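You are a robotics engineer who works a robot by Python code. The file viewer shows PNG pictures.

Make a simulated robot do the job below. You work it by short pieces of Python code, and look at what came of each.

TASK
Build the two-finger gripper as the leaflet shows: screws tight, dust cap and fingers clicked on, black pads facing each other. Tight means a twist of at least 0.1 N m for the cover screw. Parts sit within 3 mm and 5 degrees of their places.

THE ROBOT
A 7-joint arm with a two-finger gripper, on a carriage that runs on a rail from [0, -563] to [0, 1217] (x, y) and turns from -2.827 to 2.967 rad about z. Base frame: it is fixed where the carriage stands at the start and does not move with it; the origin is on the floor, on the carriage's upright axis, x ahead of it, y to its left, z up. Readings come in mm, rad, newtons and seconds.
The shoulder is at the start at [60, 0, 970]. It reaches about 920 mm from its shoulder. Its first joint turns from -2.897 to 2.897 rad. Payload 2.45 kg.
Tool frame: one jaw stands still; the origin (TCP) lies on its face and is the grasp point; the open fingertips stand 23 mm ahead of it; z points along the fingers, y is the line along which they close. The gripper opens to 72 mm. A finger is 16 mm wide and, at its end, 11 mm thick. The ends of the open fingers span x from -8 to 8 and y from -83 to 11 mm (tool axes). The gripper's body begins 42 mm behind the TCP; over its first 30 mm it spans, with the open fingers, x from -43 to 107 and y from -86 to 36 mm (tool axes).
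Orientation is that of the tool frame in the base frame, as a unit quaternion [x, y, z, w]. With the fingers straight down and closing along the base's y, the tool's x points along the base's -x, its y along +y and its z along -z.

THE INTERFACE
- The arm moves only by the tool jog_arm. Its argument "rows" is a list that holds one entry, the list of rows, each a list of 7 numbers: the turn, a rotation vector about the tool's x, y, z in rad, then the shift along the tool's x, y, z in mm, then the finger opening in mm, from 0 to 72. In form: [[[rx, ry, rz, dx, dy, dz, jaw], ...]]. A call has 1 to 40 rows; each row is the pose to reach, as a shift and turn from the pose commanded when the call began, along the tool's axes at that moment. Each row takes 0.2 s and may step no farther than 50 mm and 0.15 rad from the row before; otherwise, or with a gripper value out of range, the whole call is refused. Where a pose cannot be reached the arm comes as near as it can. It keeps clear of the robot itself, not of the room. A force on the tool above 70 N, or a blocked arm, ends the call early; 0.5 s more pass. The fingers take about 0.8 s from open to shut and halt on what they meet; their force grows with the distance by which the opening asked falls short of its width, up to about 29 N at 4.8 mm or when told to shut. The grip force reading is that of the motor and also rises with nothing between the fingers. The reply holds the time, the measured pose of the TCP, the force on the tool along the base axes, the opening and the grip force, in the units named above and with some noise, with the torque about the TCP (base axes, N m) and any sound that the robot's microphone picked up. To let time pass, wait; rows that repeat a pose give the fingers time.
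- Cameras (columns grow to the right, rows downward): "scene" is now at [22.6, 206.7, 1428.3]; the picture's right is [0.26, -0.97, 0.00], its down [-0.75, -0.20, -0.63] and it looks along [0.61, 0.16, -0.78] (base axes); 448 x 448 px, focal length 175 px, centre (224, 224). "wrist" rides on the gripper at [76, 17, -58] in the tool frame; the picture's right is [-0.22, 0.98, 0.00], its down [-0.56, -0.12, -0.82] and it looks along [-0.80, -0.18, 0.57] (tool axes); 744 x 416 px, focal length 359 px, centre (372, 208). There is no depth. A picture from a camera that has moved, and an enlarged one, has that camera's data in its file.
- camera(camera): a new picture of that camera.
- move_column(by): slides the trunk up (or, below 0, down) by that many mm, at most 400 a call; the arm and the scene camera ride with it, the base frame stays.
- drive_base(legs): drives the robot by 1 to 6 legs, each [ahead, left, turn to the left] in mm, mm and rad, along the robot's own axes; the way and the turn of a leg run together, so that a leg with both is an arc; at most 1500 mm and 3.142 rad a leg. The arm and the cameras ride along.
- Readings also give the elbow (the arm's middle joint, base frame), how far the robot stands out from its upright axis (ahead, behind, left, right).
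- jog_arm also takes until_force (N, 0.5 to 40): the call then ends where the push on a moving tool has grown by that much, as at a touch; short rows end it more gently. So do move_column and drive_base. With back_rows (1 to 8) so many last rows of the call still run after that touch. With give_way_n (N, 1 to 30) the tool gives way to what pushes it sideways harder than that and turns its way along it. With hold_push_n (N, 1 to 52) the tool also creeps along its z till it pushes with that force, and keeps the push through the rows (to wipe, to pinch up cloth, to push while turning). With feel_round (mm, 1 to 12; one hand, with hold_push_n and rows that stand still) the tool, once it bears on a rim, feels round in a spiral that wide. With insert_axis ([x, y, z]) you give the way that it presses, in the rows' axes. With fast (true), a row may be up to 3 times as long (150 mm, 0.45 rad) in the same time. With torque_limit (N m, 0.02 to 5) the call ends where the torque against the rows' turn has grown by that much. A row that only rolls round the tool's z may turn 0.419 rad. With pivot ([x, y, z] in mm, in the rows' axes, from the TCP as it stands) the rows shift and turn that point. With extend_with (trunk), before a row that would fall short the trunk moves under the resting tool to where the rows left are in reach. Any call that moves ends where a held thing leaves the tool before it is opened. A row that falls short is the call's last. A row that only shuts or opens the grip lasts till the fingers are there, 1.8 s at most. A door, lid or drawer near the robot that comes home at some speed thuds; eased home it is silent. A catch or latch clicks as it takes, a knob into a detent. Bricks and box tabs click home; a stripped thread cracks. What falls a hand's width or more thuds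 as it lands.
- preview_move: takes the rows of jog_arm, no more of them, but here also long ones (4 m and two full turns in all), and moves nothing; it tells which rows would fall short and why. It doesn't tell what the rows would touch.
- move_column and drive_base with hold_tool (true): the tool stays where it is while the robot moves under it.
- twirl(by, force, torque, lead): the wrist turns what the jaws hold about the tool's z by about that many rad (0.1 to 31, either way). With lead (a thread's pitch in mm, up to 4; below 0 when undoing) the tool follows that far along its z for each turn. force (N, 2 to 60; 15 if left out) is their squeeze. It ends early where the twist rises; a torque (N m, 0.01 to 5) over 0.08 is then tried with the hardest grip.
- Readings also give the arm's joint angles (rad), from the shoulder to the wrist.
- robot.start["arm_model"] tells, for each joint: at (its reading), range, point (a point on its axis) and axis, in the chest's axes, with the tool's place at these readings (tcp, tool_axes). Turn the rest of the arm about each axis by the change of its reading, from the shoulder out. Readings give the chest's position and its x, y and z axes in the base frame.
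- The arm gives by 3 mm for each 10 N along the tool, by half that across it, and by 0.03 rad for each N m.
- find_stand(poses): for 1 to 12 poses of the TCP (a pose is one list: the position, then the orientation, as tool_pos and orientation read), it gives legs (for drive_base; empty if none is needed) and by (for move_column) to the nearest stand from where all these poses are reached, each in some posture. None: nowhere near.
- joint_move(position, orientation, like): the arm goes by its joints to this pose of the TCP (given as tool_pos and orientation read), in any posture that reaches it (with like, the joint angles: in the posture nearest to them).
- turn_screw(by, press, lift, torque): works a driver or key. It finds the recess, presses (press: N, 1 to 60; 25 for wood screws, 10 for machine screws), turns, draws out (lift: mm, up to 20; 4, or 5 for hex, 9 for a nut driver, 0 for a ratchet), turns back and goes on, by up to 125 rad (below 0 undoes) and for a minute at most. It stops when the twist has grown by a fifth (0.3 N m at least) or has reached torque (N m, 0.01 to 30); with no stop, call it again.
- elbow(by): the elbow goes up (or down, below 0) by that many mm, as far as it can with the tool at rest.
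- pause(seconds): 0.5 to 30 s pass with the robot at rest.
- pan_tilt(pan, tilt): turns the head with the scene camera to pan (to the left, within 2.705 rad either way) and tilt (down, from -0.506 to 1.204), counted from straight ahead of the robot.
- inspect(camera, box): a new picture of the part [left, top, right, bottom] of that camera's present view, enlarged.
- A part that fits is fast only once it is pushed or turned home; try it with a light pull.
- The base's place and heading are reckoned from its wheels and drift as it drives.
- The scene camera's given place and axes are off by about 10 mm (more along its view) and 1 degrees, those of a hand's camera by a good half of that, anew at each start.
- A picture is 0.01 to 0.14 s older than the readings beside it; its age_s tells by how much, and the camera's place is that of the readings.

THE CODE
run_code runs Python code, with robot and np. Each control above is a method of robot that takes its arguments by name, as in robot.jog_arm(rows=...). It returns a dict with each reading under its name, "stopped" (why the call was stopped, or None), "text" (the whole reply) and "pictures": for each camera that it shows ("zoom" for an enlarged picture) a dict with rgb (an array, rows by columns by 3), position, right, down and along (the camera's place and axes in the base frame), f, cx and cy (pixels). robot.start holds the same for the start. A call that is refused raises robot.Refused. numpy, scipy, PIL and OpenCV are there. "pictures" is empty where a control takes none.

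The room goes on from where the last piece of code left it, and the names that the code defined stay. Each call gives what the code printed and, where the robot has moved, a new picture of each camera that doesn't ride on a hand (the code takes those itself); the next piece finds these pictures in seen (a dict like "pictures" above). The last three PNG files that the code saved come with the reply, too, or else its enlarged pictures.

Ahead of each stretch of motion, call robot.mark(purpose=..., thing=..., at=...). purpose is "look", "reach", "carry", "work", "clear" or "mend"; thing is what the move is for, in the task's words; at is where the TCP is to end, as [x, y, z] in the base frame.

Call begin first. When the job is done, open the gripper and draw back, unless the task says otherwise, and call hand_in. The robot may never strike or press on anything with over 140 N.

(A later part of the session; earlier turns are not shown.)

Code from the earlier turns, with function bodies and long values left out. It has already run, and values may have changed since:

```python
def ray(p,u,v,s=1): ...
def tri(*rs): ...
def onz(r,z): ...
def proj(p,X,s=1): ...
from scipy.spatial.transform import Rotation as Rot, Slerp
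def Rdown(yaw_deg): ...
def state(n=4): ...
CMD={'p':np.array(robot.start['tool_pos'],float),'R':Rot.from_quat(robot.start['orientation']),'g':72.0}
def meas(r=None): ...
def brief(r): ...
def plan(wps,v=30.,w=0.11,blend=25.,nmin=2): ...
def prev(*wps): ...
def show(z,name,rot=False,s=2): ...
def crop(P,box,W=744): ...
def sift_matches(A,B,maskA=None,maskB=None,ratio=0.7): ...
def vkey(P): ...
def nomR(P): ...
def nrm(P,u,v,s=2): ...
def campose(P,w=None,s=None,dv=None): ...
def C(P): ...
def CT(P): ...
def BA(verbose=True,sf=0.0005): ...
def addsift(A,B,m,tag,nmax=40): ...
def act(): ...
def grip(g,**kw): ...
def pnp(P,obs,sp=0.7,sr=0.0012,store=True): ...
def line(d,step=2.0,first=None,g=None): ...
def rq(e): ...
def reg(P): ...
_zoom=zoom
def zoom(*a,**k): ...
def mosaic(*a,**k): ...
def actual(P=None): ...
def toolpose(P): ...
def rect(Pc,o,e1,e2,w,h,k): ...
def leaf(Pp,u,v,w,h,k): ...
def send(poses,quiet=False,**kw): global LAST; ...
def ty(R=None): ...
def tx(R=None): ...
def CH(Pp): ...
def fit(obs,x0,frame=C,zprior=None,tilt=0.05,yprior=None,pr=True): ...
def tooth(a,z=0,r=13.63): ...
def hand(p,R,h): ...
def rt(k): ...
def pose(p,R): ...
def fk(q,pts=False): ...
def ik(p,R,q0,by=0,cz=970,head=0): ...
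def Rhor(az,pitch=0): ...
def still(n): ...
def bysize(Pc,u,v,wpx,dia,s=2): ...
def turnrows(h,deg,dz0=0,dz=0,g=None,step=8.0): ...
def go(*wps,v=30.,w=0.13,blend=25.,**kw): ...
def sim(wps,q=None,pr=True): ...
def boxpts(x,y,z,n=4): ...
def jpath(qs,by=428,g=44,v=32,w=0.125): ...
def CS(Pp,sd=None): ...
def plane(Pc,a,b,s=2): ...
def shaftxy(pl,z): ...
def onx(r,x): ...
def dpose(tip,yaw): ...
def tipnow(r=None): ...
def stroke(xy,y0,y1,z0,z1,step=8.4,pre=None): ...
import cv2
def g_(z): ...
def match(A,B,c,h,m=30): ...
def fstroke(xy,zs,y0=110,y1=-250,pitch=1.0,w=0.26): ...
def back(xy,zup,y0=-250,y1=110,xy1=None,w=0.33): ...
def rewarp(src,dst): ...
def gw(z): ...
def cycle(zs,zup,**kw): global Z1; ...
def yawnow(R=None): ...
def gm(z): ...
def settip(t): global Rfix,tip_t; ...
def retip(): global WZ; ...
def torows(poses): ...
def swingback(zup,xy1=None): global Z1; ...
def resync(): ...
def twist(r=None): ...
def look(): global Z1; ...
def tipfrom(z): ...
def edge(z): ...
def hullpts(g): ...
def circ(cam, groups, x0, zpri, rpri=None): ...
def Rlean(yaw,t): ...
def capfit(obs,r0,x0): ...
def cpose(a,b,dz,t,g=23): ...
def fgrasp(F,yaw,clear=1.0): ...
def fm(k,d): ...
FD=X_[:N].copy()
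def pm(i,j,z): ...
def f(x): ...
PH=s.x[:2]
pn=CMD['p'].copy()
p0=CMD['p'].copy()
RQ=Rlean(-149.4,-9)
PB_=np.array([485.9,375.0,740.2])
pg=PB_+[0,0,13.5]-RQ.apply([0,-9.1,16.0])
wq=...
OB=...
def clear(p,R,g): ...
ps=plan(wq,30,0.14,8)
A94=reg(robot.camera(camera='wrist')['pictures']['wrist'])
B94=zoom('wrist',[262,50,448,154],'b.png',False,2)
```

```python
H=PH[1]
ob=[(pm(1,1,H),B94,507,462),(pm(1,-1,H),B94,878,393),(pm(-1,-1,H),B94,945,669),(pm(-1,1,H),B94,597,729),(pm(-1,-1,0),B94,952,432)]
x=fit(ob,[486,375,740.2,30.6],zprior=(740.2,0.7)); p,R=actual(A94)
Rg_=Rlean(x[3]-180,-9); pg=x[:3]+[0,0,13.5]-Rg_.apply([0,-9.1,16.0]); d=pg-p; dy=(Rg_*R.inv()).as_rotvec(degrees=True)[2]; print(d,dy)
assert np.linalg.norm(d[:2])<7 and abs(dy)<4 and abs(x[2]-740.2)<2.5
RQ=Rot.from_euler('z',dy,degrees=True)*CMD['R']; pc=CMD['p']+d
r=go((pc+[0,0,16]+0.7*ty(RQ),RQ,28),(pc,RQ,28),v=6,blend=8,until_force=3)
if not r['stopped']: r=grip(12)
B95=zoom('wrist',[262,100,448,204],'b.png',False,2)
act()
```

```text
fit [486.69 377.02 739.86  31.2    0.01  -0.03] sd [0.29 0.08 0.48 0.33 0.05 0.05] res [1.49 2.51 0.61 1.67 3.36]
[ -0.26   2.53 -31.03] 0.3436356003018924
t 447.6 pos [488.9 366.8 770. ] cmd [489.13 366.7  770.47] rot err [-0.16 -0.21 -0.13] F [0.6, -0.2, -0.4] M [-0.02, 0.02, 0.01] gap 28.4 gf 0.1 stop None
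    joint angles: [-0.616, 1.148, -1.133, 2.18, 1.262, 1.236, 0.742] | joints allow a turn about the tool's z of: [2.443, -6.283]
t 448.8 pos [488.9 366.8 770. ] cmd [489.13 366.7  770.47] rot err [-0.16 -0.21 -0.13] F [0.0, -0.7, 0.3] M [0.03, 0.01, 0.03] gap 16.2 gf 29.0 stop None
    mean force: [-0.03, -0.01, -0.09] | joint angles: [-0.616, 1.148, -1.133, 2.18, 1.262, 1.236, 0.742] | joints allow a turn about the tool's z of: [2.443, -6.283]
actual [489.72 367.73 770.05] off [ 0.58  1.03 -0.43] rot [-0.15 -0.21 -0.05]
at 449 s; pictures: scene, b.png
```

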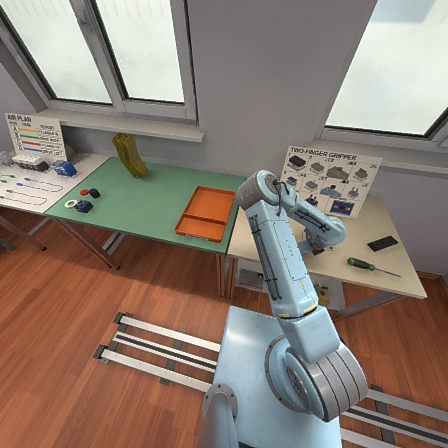

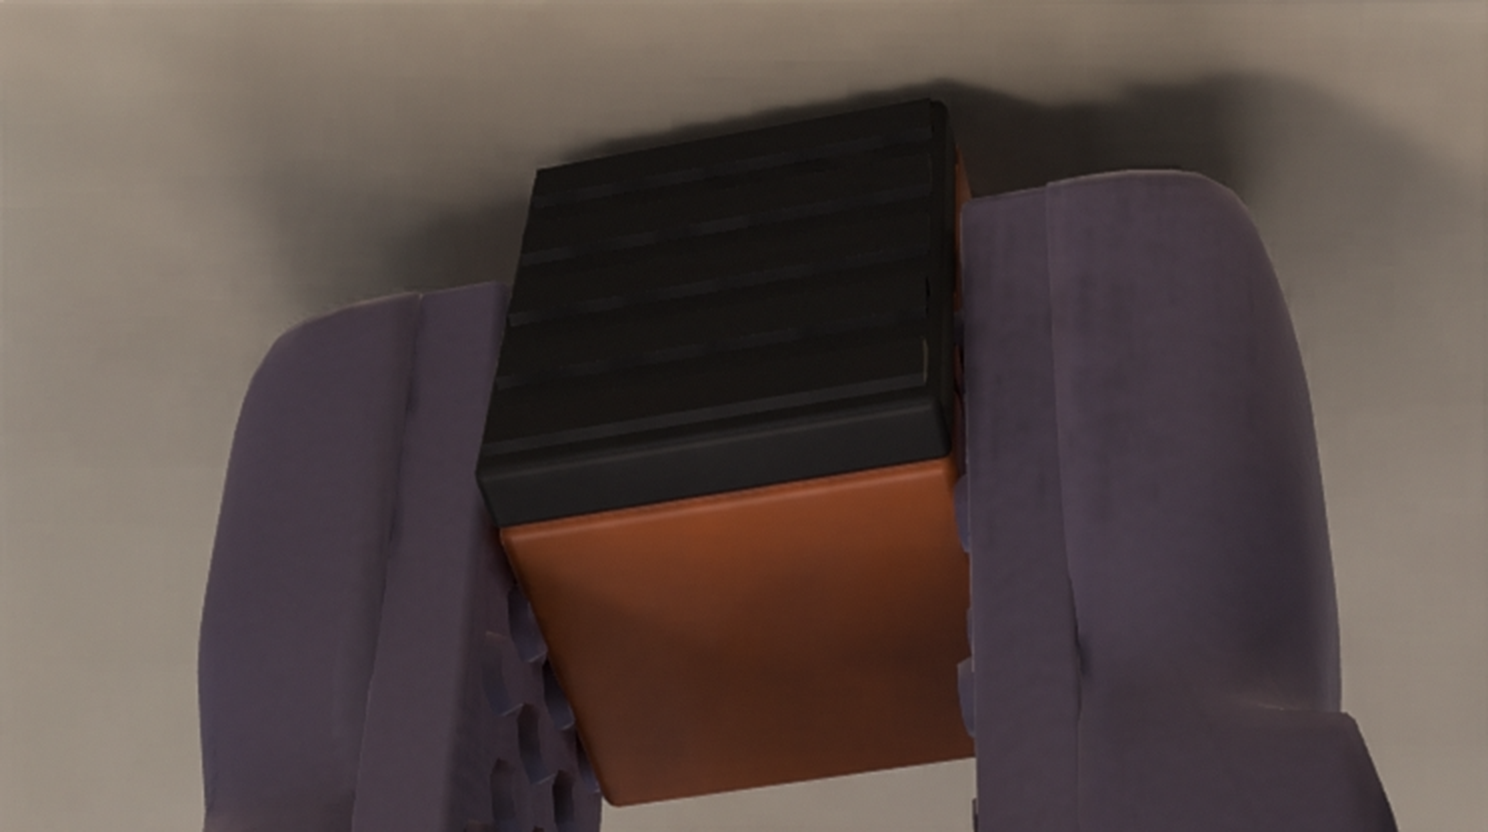

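```python
ob=[(pm(1,1,H),B95,499,535),(pm(1,-1,H),B95,955,461),(pm(-1,1,H),B95,607,808)]
x=fit(ob,[486,375,740.2,30.6],zprior=(740.0,0.7)); p,R=actual(B95)
pad_t=R.inv().apply(x[:3]-p); print(pad_t,'planned',np.array([0,-8.2,16.0])+Rg_.inv().apply([0,0,-13.5]))
RQ2=Rlean(-90,-9); STA=np.array([575.4,276.6,868.3])
ph=STA+[0,0,14]-RQ2.apply(pad_t)+[0.3,0,0]
wq=[(CMD['p']+[0,0,45],None,None),(CMD['p']+[4,-8,128],Rlean(-122,-9),None),(ph+[-14,8,12],RQ2,None),(ph,RQ2,None)]
for p_,R_,g_ in plan(wq,32,0.14,14): print(p_.round(),clear(p_,R_,17),(p_+R_.apply(pad_t)).round())
robot.mark(purpose='carry',thing='pad',at=[float(v) for v in ph+[0,0,-29]])
r=go(*wq,v=32,w=0.14,blend=14)
A96=reg(robot.camera(camera='wrist')['pictures']['wrist']); show(A96,'a.png')
B96=zoom('wrist',[262,30,448,134],'b.png',False,2)
act()
```

```text
fit [486.66 375.77 740.75  30.11   0.01  -0.  ] sd [0.37 0.09 0.44 0.38 0.05 0.05] res [2.22 1.66 1.35]
[-3.14 -8.58 29.13] planned [-2.11 -8.2  29.33]
[489. 367. 778.] [11.  40.7 57.3] [486. 375. 749.]
[489. 367. 801.] [20.7 37.5 54.9] [486. 375. 771.]
[490. 366. 827.] [23.7 32.3 52.6] [486. 373. 798.]
[491. 363. 850.] [36.7 35.5 56.4] [486. 371. 821.]
[492. 361. 873.] [55.2 50.7 68.3] [486. 368. 844.]
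[495. 357. 895.] [72.8 52.3 82.7] [488. 363. 866.]
[510. 342. 904.] [75.2 36.7 68.6] [503. 347. 875.]
[528. 325. 910.] [78.  23.3 52.8] [520. 329. 881.]
[546. 307. 916.] [83.3 21.6 39.8] [538. 310. 886.]
[564. 289. 921.] [90.9 28.5 34.3] [556. 291. 892.]
[579. 278. 916.] [87.5 23.2 23.5] [570. 280. 887.]
[584. 275. 912.] [83.5 18.6 18.6] [576. 277. 882.]
t 451.6 pos [583.  275.5 910.4] cmd [584.28 275.15 911.57] rot err [ 0.16 -0.24 -0.02] F [-0.3, -0.3, 0.3] M [0.01, 0.0, -0.04] gap 16.2 gf 28.8 stop None
    joint angles: [-0.243, 0.881, -0.977, 1.604, 0.482, 1.457, 0.157] | joints allow a turn about the tool's z of: [3.84, -4.363]
actual [582.77 276.34 910.08] off [-1.52  1.19 -1.49] rot [ 0.1  -0.26  0.07]
at 452 s; pictures: scene, a.png, b.png
```

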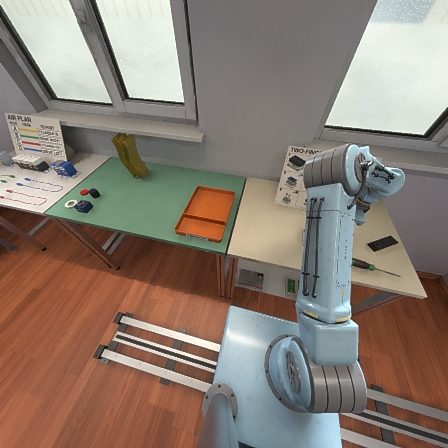

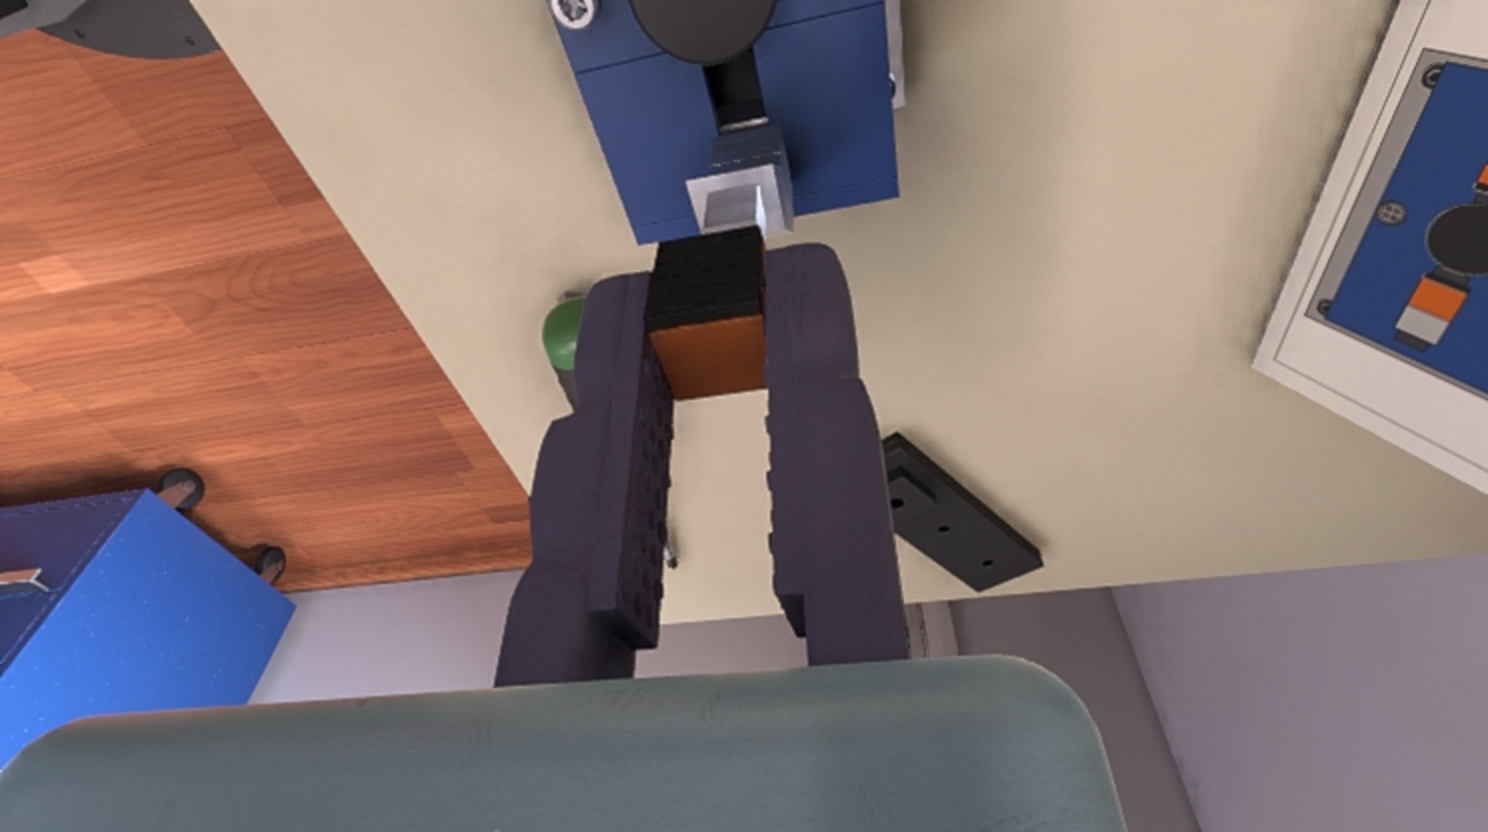

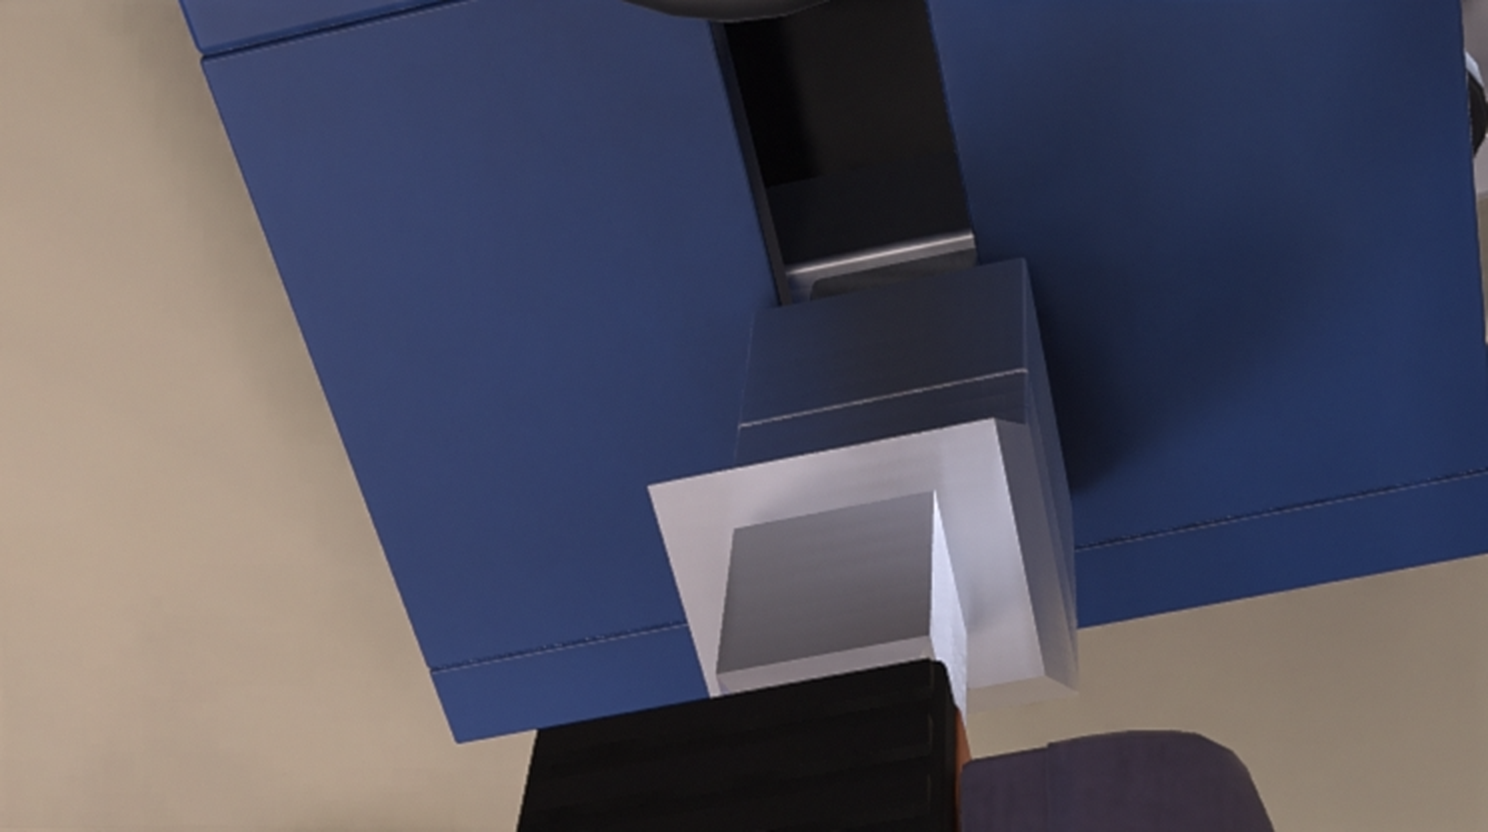

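```python
p,R=actual(A96)
ob=[(fm(k,FD),B96,u,v) for k,u,v in [(('b',1,1),754,309),(('b',1,-1),1025,257),(('m',1,1),739,428),(('m',1,-1),1027,369),(('k',1,-1),1027,424),(('k',-1,-1),1078,692),(('s',1,1),648,486),(('s',1,-1),995,418),(('s',-1,-1),1046,676),(('u',1,1),734,529),(('u',1,-1),935,491),(('c',1,1),716,675),(('c',1,-1),930,635)]]
x=fit(ob,[575,264,811.5,90],zprior=(811.7,1.0),tilt=0.5)
Rx=Rot.from_euler('zxy',x[3:],degrees=True); top=x[:3]+Rx.apply([FD[11],0,FD[9]]); print('stud top',top,'pad',p+R.apply(pad_t),top-p-R.apply(pad_t))
q=np.array([onz(ray(C(Pp),u,v,2),809.7) for Pp,u,v in [(B96,201,57),(B96,456,744),(B96,1461,0),(B96,1487,350)]]); print(q)
# pad in hand from the far and near top edges, for several depths
pp,RR=actual(B95)
for z in (739.2,740.2,741.2):
    q=np.array([onz(ray(C(B95),u,v,2),z+H) for u,v in [(499,535),(955,461),(607,808),(974,756)]]); t=Rdown(-149.2).inv().apply(q-pp); print(z,t[:,:2].round(2).tolist())
```

```text
fit [575.62 265.09 812.37  90.04  -0.02   0.06] sd [0.1  0.26 0.53 0.26 0.13 0.13] res [0.74 0.43 0.8  0.1  1.08 0.52 0.2  0.29 0.08 0.41 0.54 0.2  0.35]
stud top [575.67 277.03 869.1 ] pad [574.32 277.83 880.78] [  1.35  -0.8  -11.67]
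[[538.91 293.46 809.7 ]
 [538.94 246.48 809.7 ]
 [610.69 281.71 809.7 ]
 [610.76 260.7  809.7 ]]
739.2 [[7.48, -17.42], [7.6, -0.16], [-6.95, -17.44], [-6.89, -2.27]]
740.2 [[8.24, -17.06], [8.35, 0.0], [-6.02, -17.07], [-5.96, -2.08]]
741.2 [[8.99, -16.69], [9.1, 0.16], [-5.09, -16.7], [-5.03, -1.9]]
at 452 s; pictures: none, as the robot has not moved
```

```python
z0=CMD['p'][2]
robot.mark(purpose='work',thing='pad',at=[float(v) for v in CMD['p']+[1.1,-1.2,-27.5]])
r=send(line([0,0,-23],2.6,first=[1.15,-1.2,-6.0]),until_force=9)
print('down',z0-CMD['p'][2])
B97=zoom('wrist',[232,50,511,206],'b.png',False,2); p,R=act(); print(p+R.apply(pad_t))
```

```text
t 453.9 pos [583.8 275.4 883.5] cmd [585.43 273.95 882.57] rot err [ 0.16 -0.24 -0.02] F [-0.2, 0.2, 0.8] M [0.0, 0.0, -0.01] gap 16.2 gf 28.6 stop None
    joint angles: [-0.229, 0.922, -0.953, 1.62, 0.538, 1.407, 0.145] | joints allow a turn about the tool's z of: [3.84, -4.538]
down 29.0
actual [583.24 274.96 883.56] off [-2.2   1.02  1.  ] rot [ 0.12 -0.26  0.05]
[574.78 276.47 854.26]
at 454 s; pictures: scene, b.png
```

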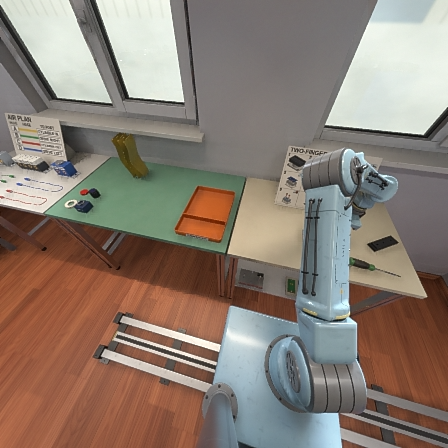

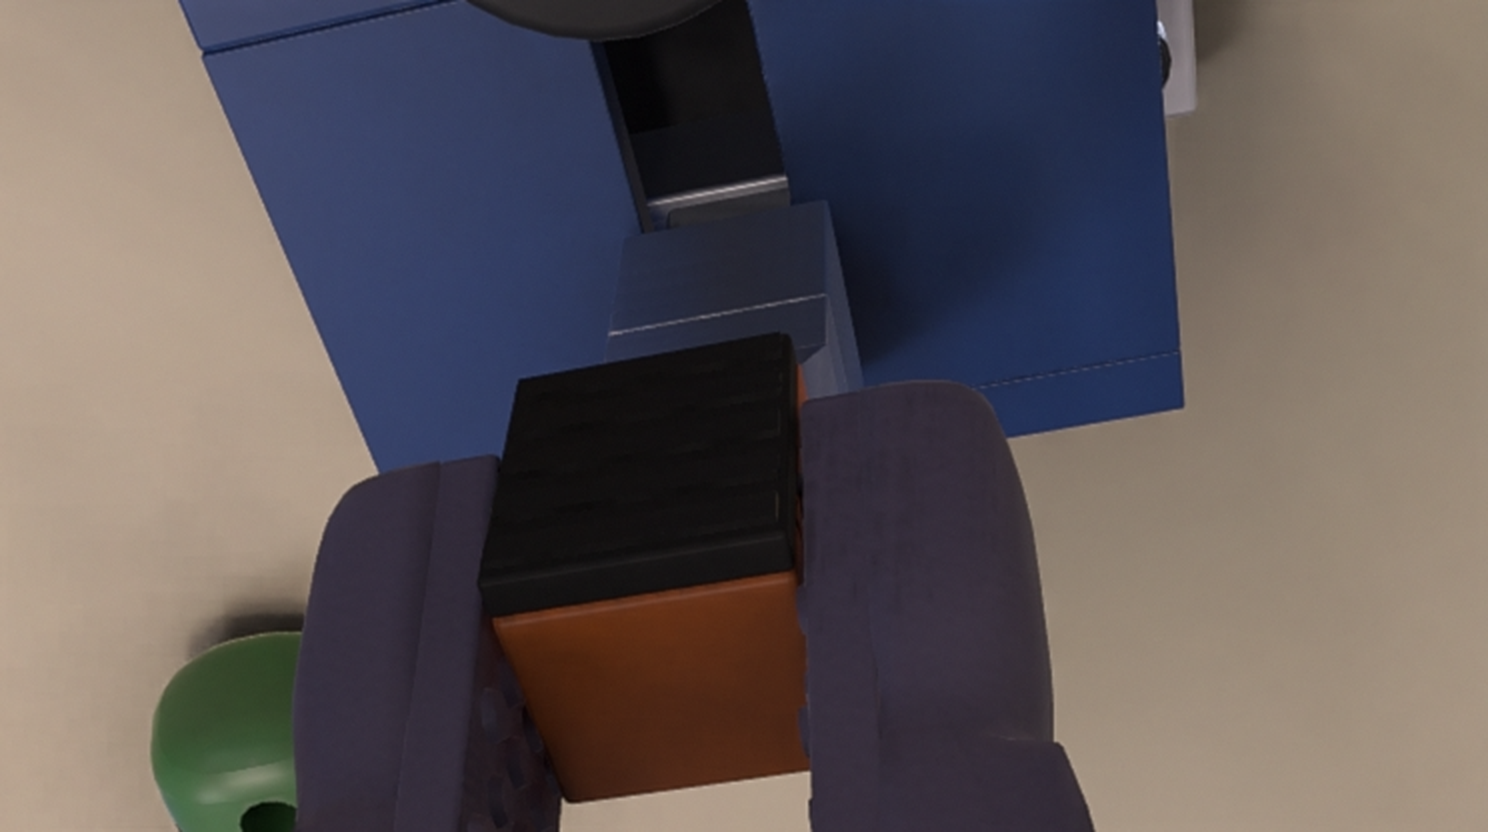

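```python
ps=line([0,0,-5.5],2); r=send(ps+ps[-1:])
B98=zoom('wrist',[232,50,511,206],'b.png',False,2)
print(match(gw(B97),gw(B98),(720,290),(100,30)),match(gw(B97),gw(B98),(640,600),(160,60)))
```

```text
t 454.8 pos [584.1 275.4 883.4] cmd [585.43 273.95 877.07] rot err [ 0.08 -0.01  0.16] F [-2.8, 1.2, 14.8] M [0.04, 0.22, 0.0] gap 16.2 gf 28.8 stop None
    joint angles: [-0.225, 0.925, -0.949, 1.613, 0.534, 1.412, 0.148] | joints allow a turn about the tool's z of: [3.84, -4.538]
(array([2.4 , 0.09]), np.float32(0.96166563)) (array([-0.07,  0.  ]), np.float32(0.99953324))
at 455 s; pictures: scene, b.png
```

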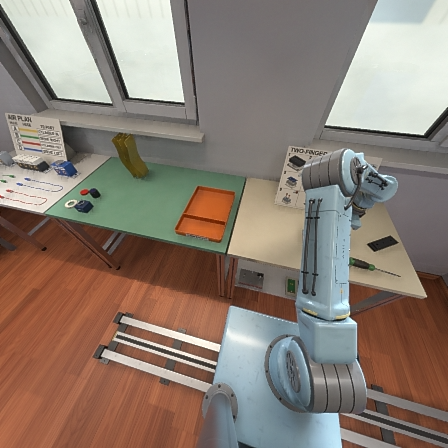

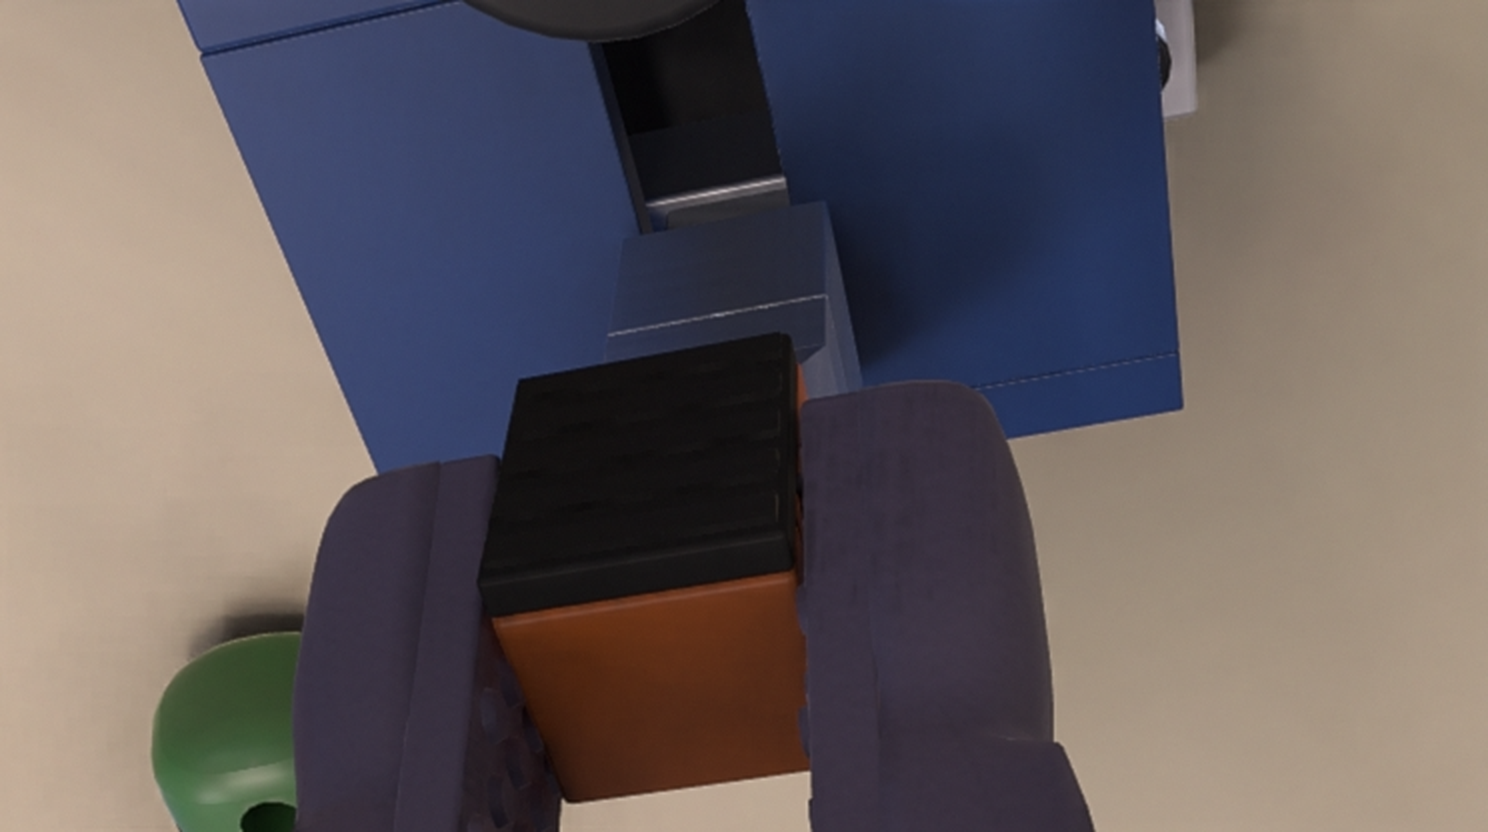

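```python
robot.mark(purpose='clear',thing='pad',at=[470,430,925])
p0=CMD['p'].copy()
r=send([(p0+[-0.3,0,5.5],CMD['R'],12),(p0+[0,0,6],CMD['R'],21),(p0+[2.8,0,6.3],CMD['R'],29)])
r=go((CMD['p']+[0.6,0,42],None,36),([545,330,932],Rlean(-85,-6),50),([470,430,925],Rdown(-75),66),v=34,blend=14)
A99=reg(robot.camera(camera='wrist')['pictures']['wrist']); show(A99,'a.png')
S23=_zoom('scene',[303,211,345,253],'c.png',False,2)
c=proj(C(A99),[575,307,830],1); print(c)
B99=zoom('wrist',[c[0]-140,c[1]-78,c[0]+140,c[1]+78],'b.png',False,2)
```

```text
t 455.9 pos [587.  273.5 881.6] cmd [588.23 273.95 883.37] rot err [ 0.08 -0.01  0.16] F [-0.1, 0.1, -0.3] M [-0.02, 0.0, -0.01] gap 29.5 gf 0.1 stop None
    joint angles: [-0.222, 0.929, -0.948, 1.602, 0.531, 1.415, 0.154] | joints allow a turn about the tool's z of: [3.84, -4.538]
t 458.4 pos [468.9 428.6 924.9] cmd [470. 430. 925.] rot err [ 0.04 -0.32 -0.21] F [-0.9, 0.8, 0.0] M [-0.02, 0.0, -0.04] gap 64.7 gf 0.0 stop None
    joint angles: [-0.857, 0.651, -1.168, 2.121, 0.51, 1.056, 0.244] | joints allow a turn about the tool's z of: [4.189, -4.887]
[516.77 200.82]
at 458 s; pictures: scene, a.png, c.png, b.png
```

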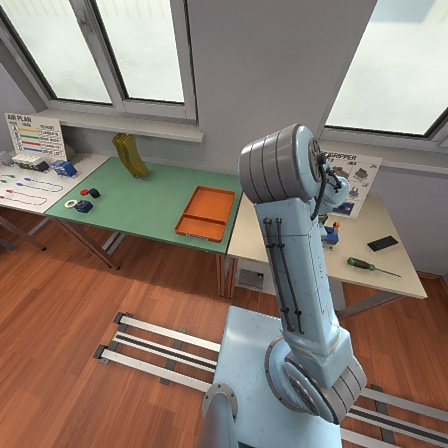

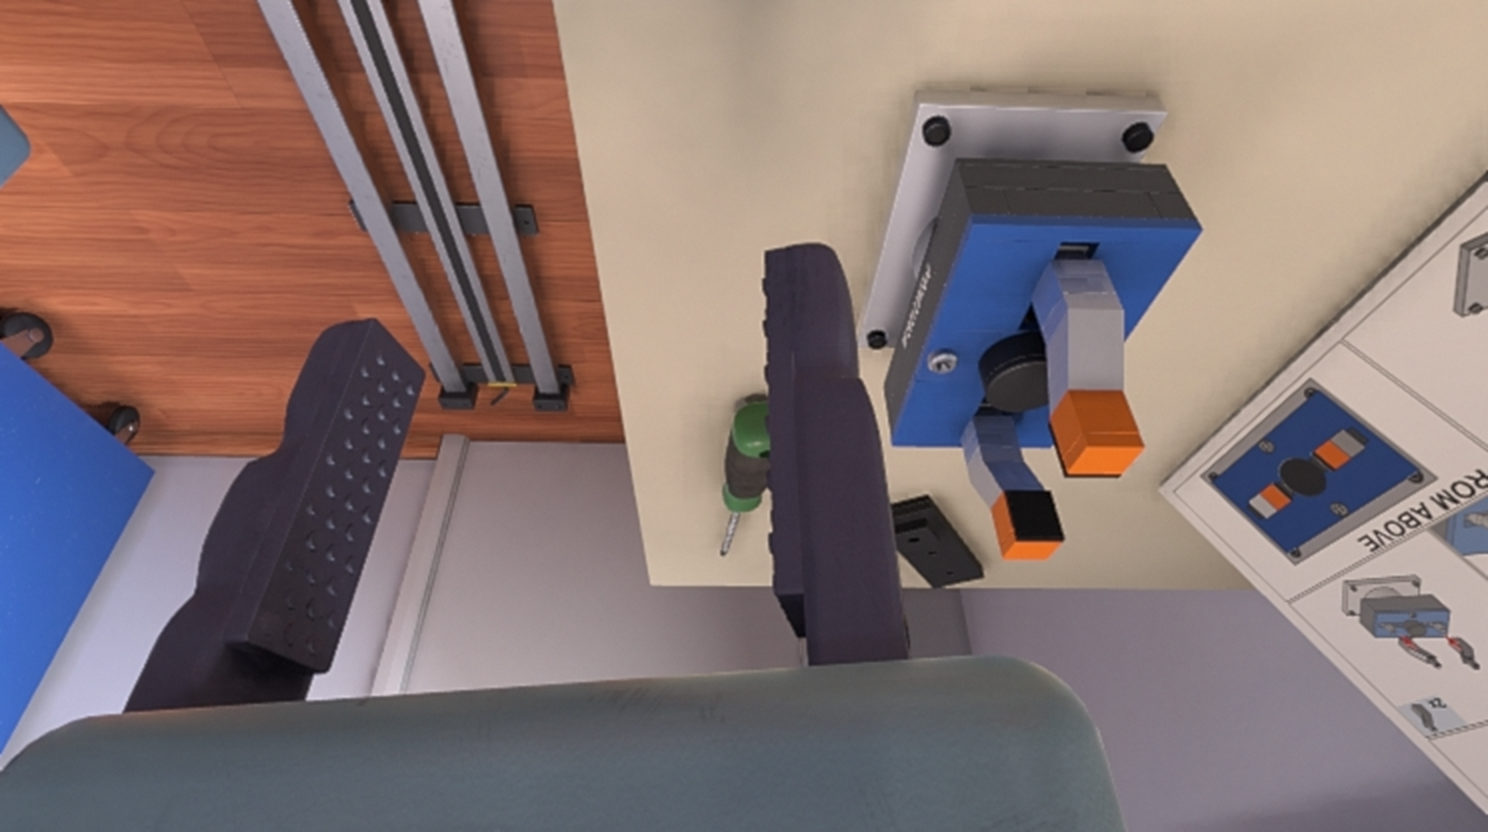

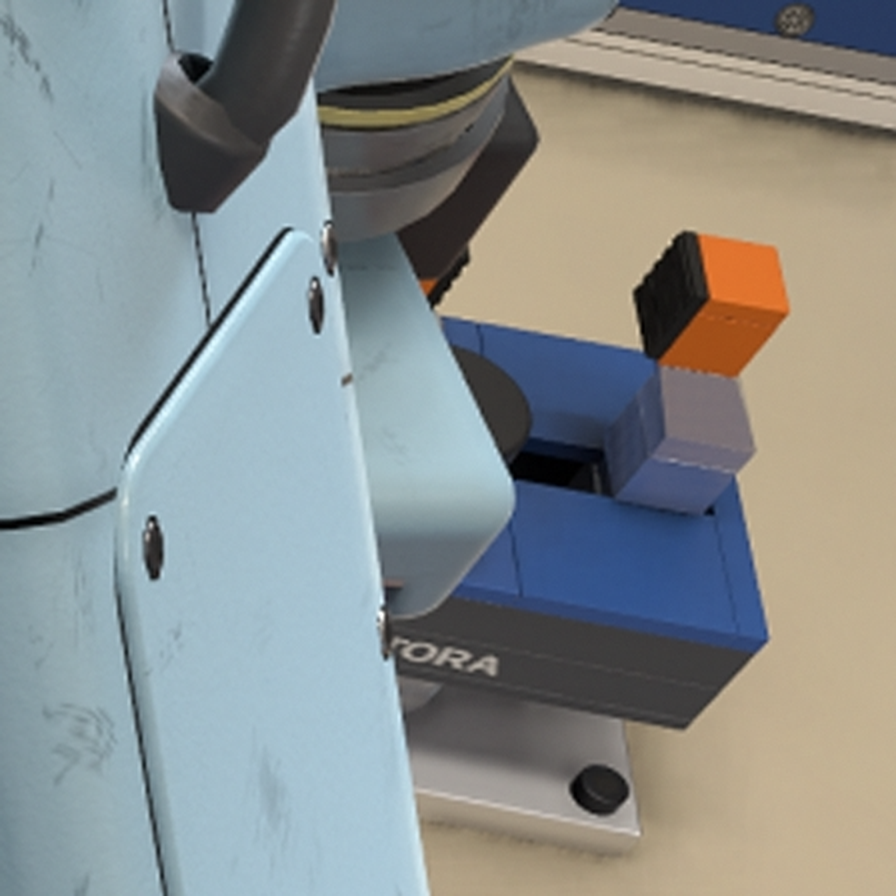

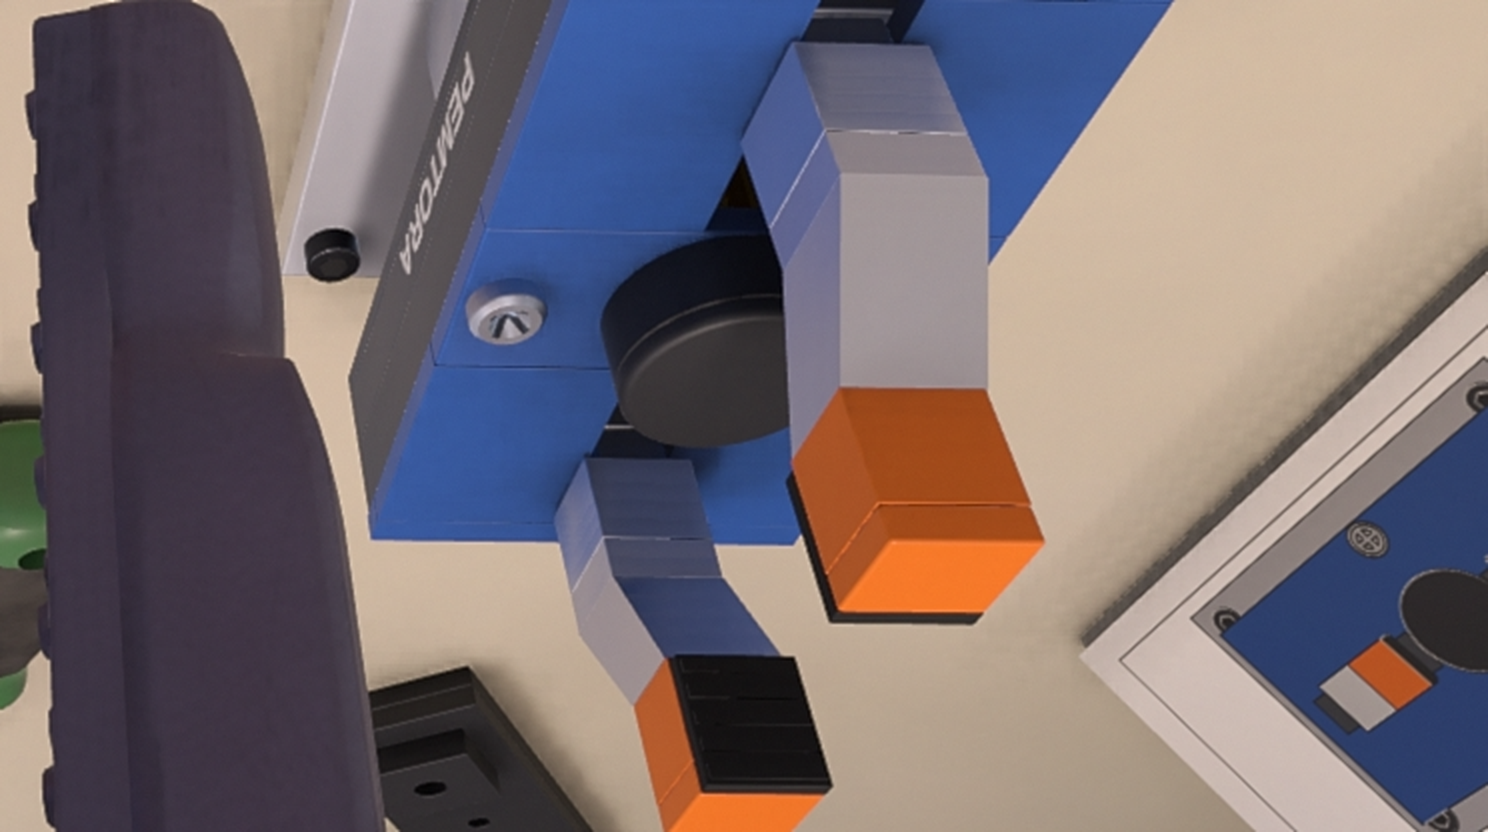

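```python
p,R=pnp(A99,[((530.3,371.9,748.2),A99,918,106),((620.3,371.9,748.2),A99,1167,112),((530.3,241.9,748.2),B99,285,275),((539.25,368.85,809.7),A99,972,223),((611.25,368.85,809.7),A99,1201,230),((539.25,244.85,809.7),B99,372,540),((611.25,244.85,809.7),B99,796,545),((545.23,306.8,814.6),B99,508,325)],sp=1.5,sr=0.003)
ob=[(fm(k,FD),B99,u,v) for k,u,v in [(('b',-1,-1),792,42),(('b',-1,1),929,46),(('b',1,-1),742,143),(('m',-1,-1),825,130),(('m',-1,1),968,134),(('k',-1,-1),841,173),(('k',-1,1),988,178),(('s',-1,-1),840,387),(('s',-1,1),987,389)]]
xb=fit(ob,[575,349,811.5,-90],zprior=(811.7,0.5),tilt=1)
ob=[(fm(k,FD),B99,u,v) for k,u,v in [(('b',1,1),585,458),(('b',1,-1),691,460),(('b',-1,1),554,516),(('m',1,1),605,537),(('m',1,-1),712,539),(('k',1,1),615,577),(('k',1,-1),723,578),(('k',-1,1),581,634)]]
xa=fit(ob,[575,264,811.5,90],zprior=(811.7,0.5),tilt=1)
print('from centre',xb[1]-306.85,xa[1]-306.85)
fit([(pm(-1,-1,0),B99,839,387),(pm(-1,1,0),B99,987,389),(pm(1,-1,0),B99,792,462),(pm(-1,-1,H),B99,891,541),(pm(-1,1,H),B99,1045,541),(pm(1,1,H),B99,984,614),(pm(1,-1,H),B99,838,612)],[575,337,853,-90],zprior=(853.5,1),tilt=2)
c=proj(C(A99),onz(ray(C(A99),1300,475,2),780),1)
L1=zoom('wrist',[560,180,744,290],'a.png',False,2)
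S24=_zoom('scene',[340,225,410,295],'c.png',False,2)
print([proj(CS(S24),X,2) for X in ([470.6,-5.4,745],[488.9,183.8,773])])
```

```text
pnp dv [1.25 0.79 2.52] [ 0.31  0.25 -0.32] res [-0.26 -2.42 -1.22 -0.48 -1.15  0.07  1.69  2.28  0.46  0.42  0.89 -0.74 -1.06  0.07  0.1   0.49]
fit [575.21 349.73 812.49 -90.26   0.49   0.16] sd [0.32 0.42 0.42 0.55 0.42 0.33] res [0.88 0.29 0.93 0.61 0.73 0.81 1.48 1.26 0.79]
fit [575.28 263.51 811.9   89.14   0.49   0.59] sd [0.36 0.74 0.47 0.82 0.61 0.5 ] res [0.55 0.59 0.73 0.32 0.15 0.54 0.16 1.12]
from centre 42.8758012457817 -43.33850717994784
fit [574.66 337.93 855.19 -89.14   0.43  -0.12] sd [0.54 0.83 0.58 0.58 0.57 0.45] res [0.71 0.71 0.55 0.32 0.44 0.93 0.53]
[array([756.1 , 651.13]), array([154.85, 429.65])]
at 458 s; pictures: a.png, c.png
```

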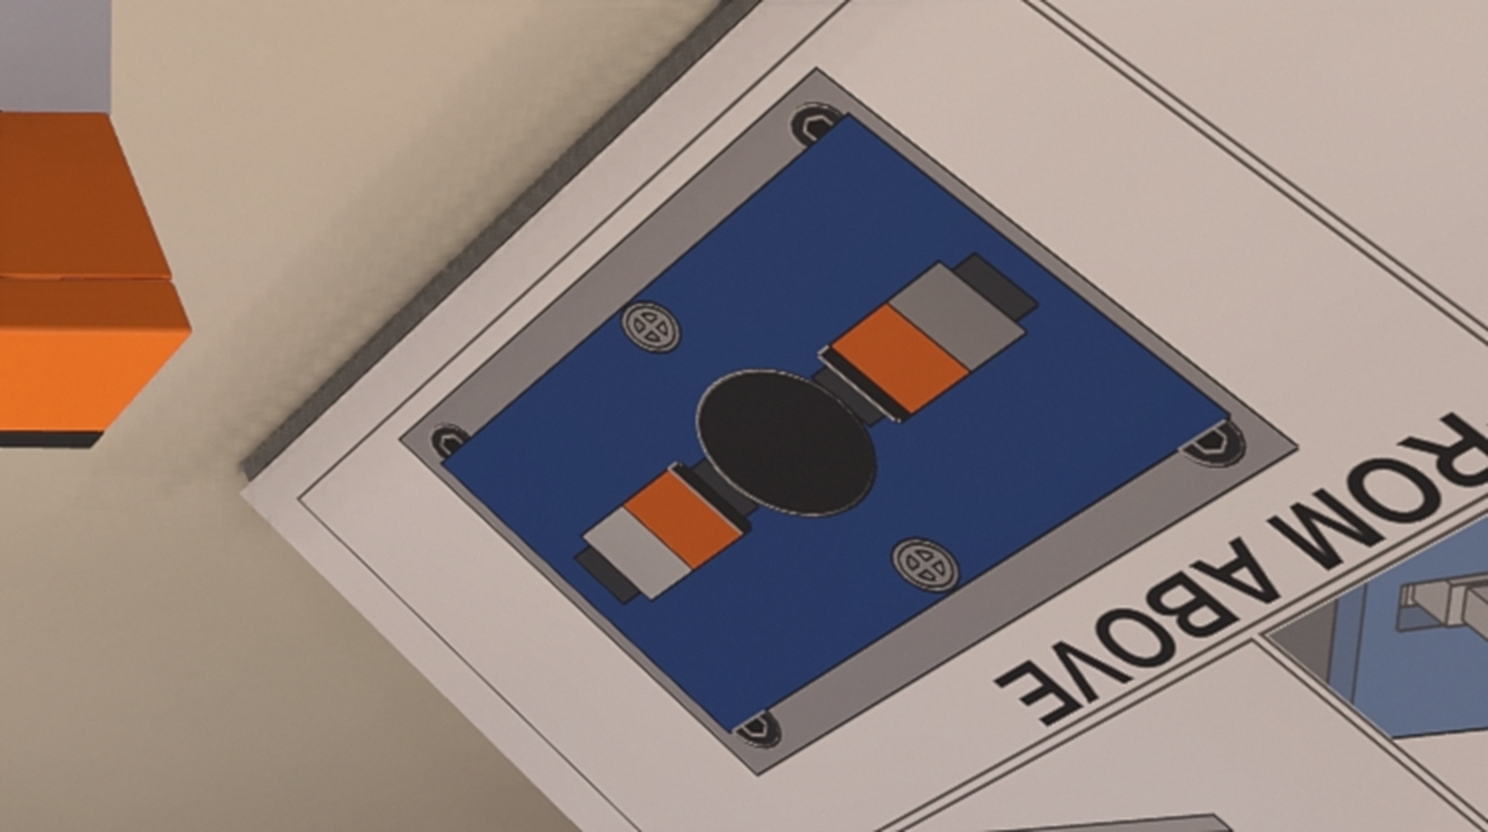

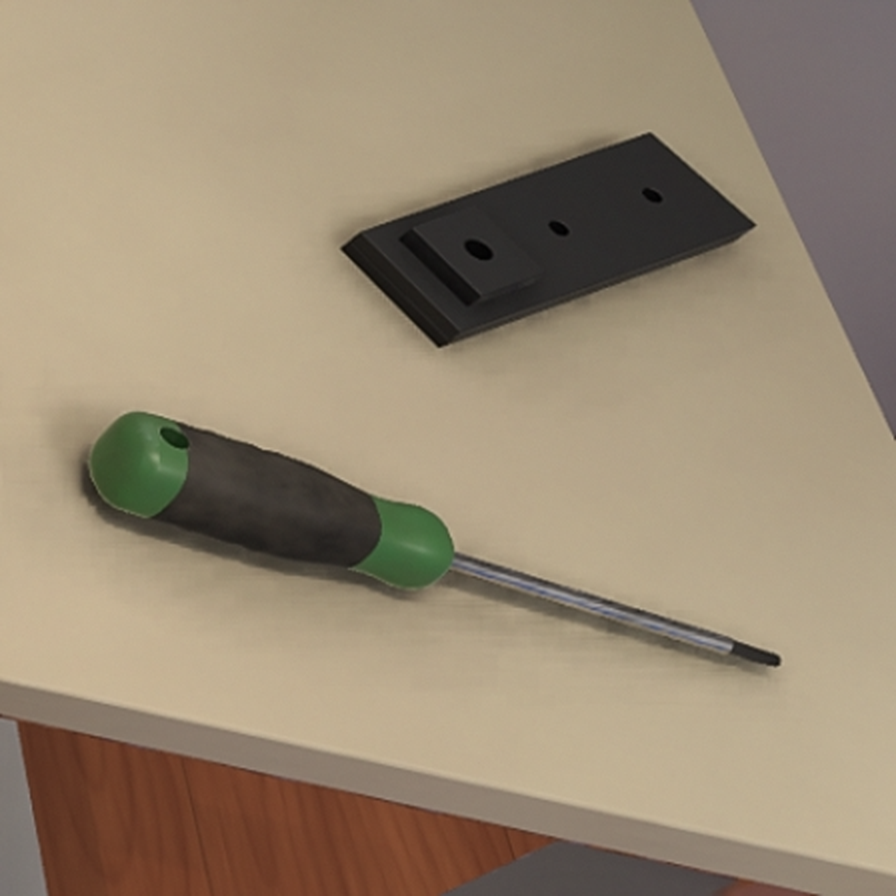

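```python
Hm=cv2.getPerspectiveTransform(np.float32([(849,114),(1230,416),(732,733),(443,463)]),np.float32([(-36,62),(36,62),(36,-62),(-36,-62)]))
q=cv2.perspectiveTransform(np.float32([[(940,260),(1026,332),(583,537),(652,601),(888,304),(970,371),(624,505),(695,569),(651,327),(925,565)]]),Hm)[0]; print(q.round(1))
print('leaflet finger centres',q[:2,1].mean()-8.3,q[2:4,1].mean()+8.3,'pad centres',q[4:6,1].mean()-7.3,q[6:8,1].mean()+7.3)
```

```text
[[ -8.7  50.7]
 [  8.4  50.3]
 [ -8.4 -50.8]
 [  8.4 -50.9]
 [ -8.2  37.2]
 [  8.2  37.2]
 [ -8.5 -37.5]
 [  8.3 -37.4]
 [-30.2  -0.4]
 [ 29.8  -0.5]]
leaflet finger centres 42.20866 -42.562878 pad centres 29.89774 -30.121265
at 458 s; pictures: none, as the robot has not moved
```

Request:
hand_in()

```text
Handed in.
```

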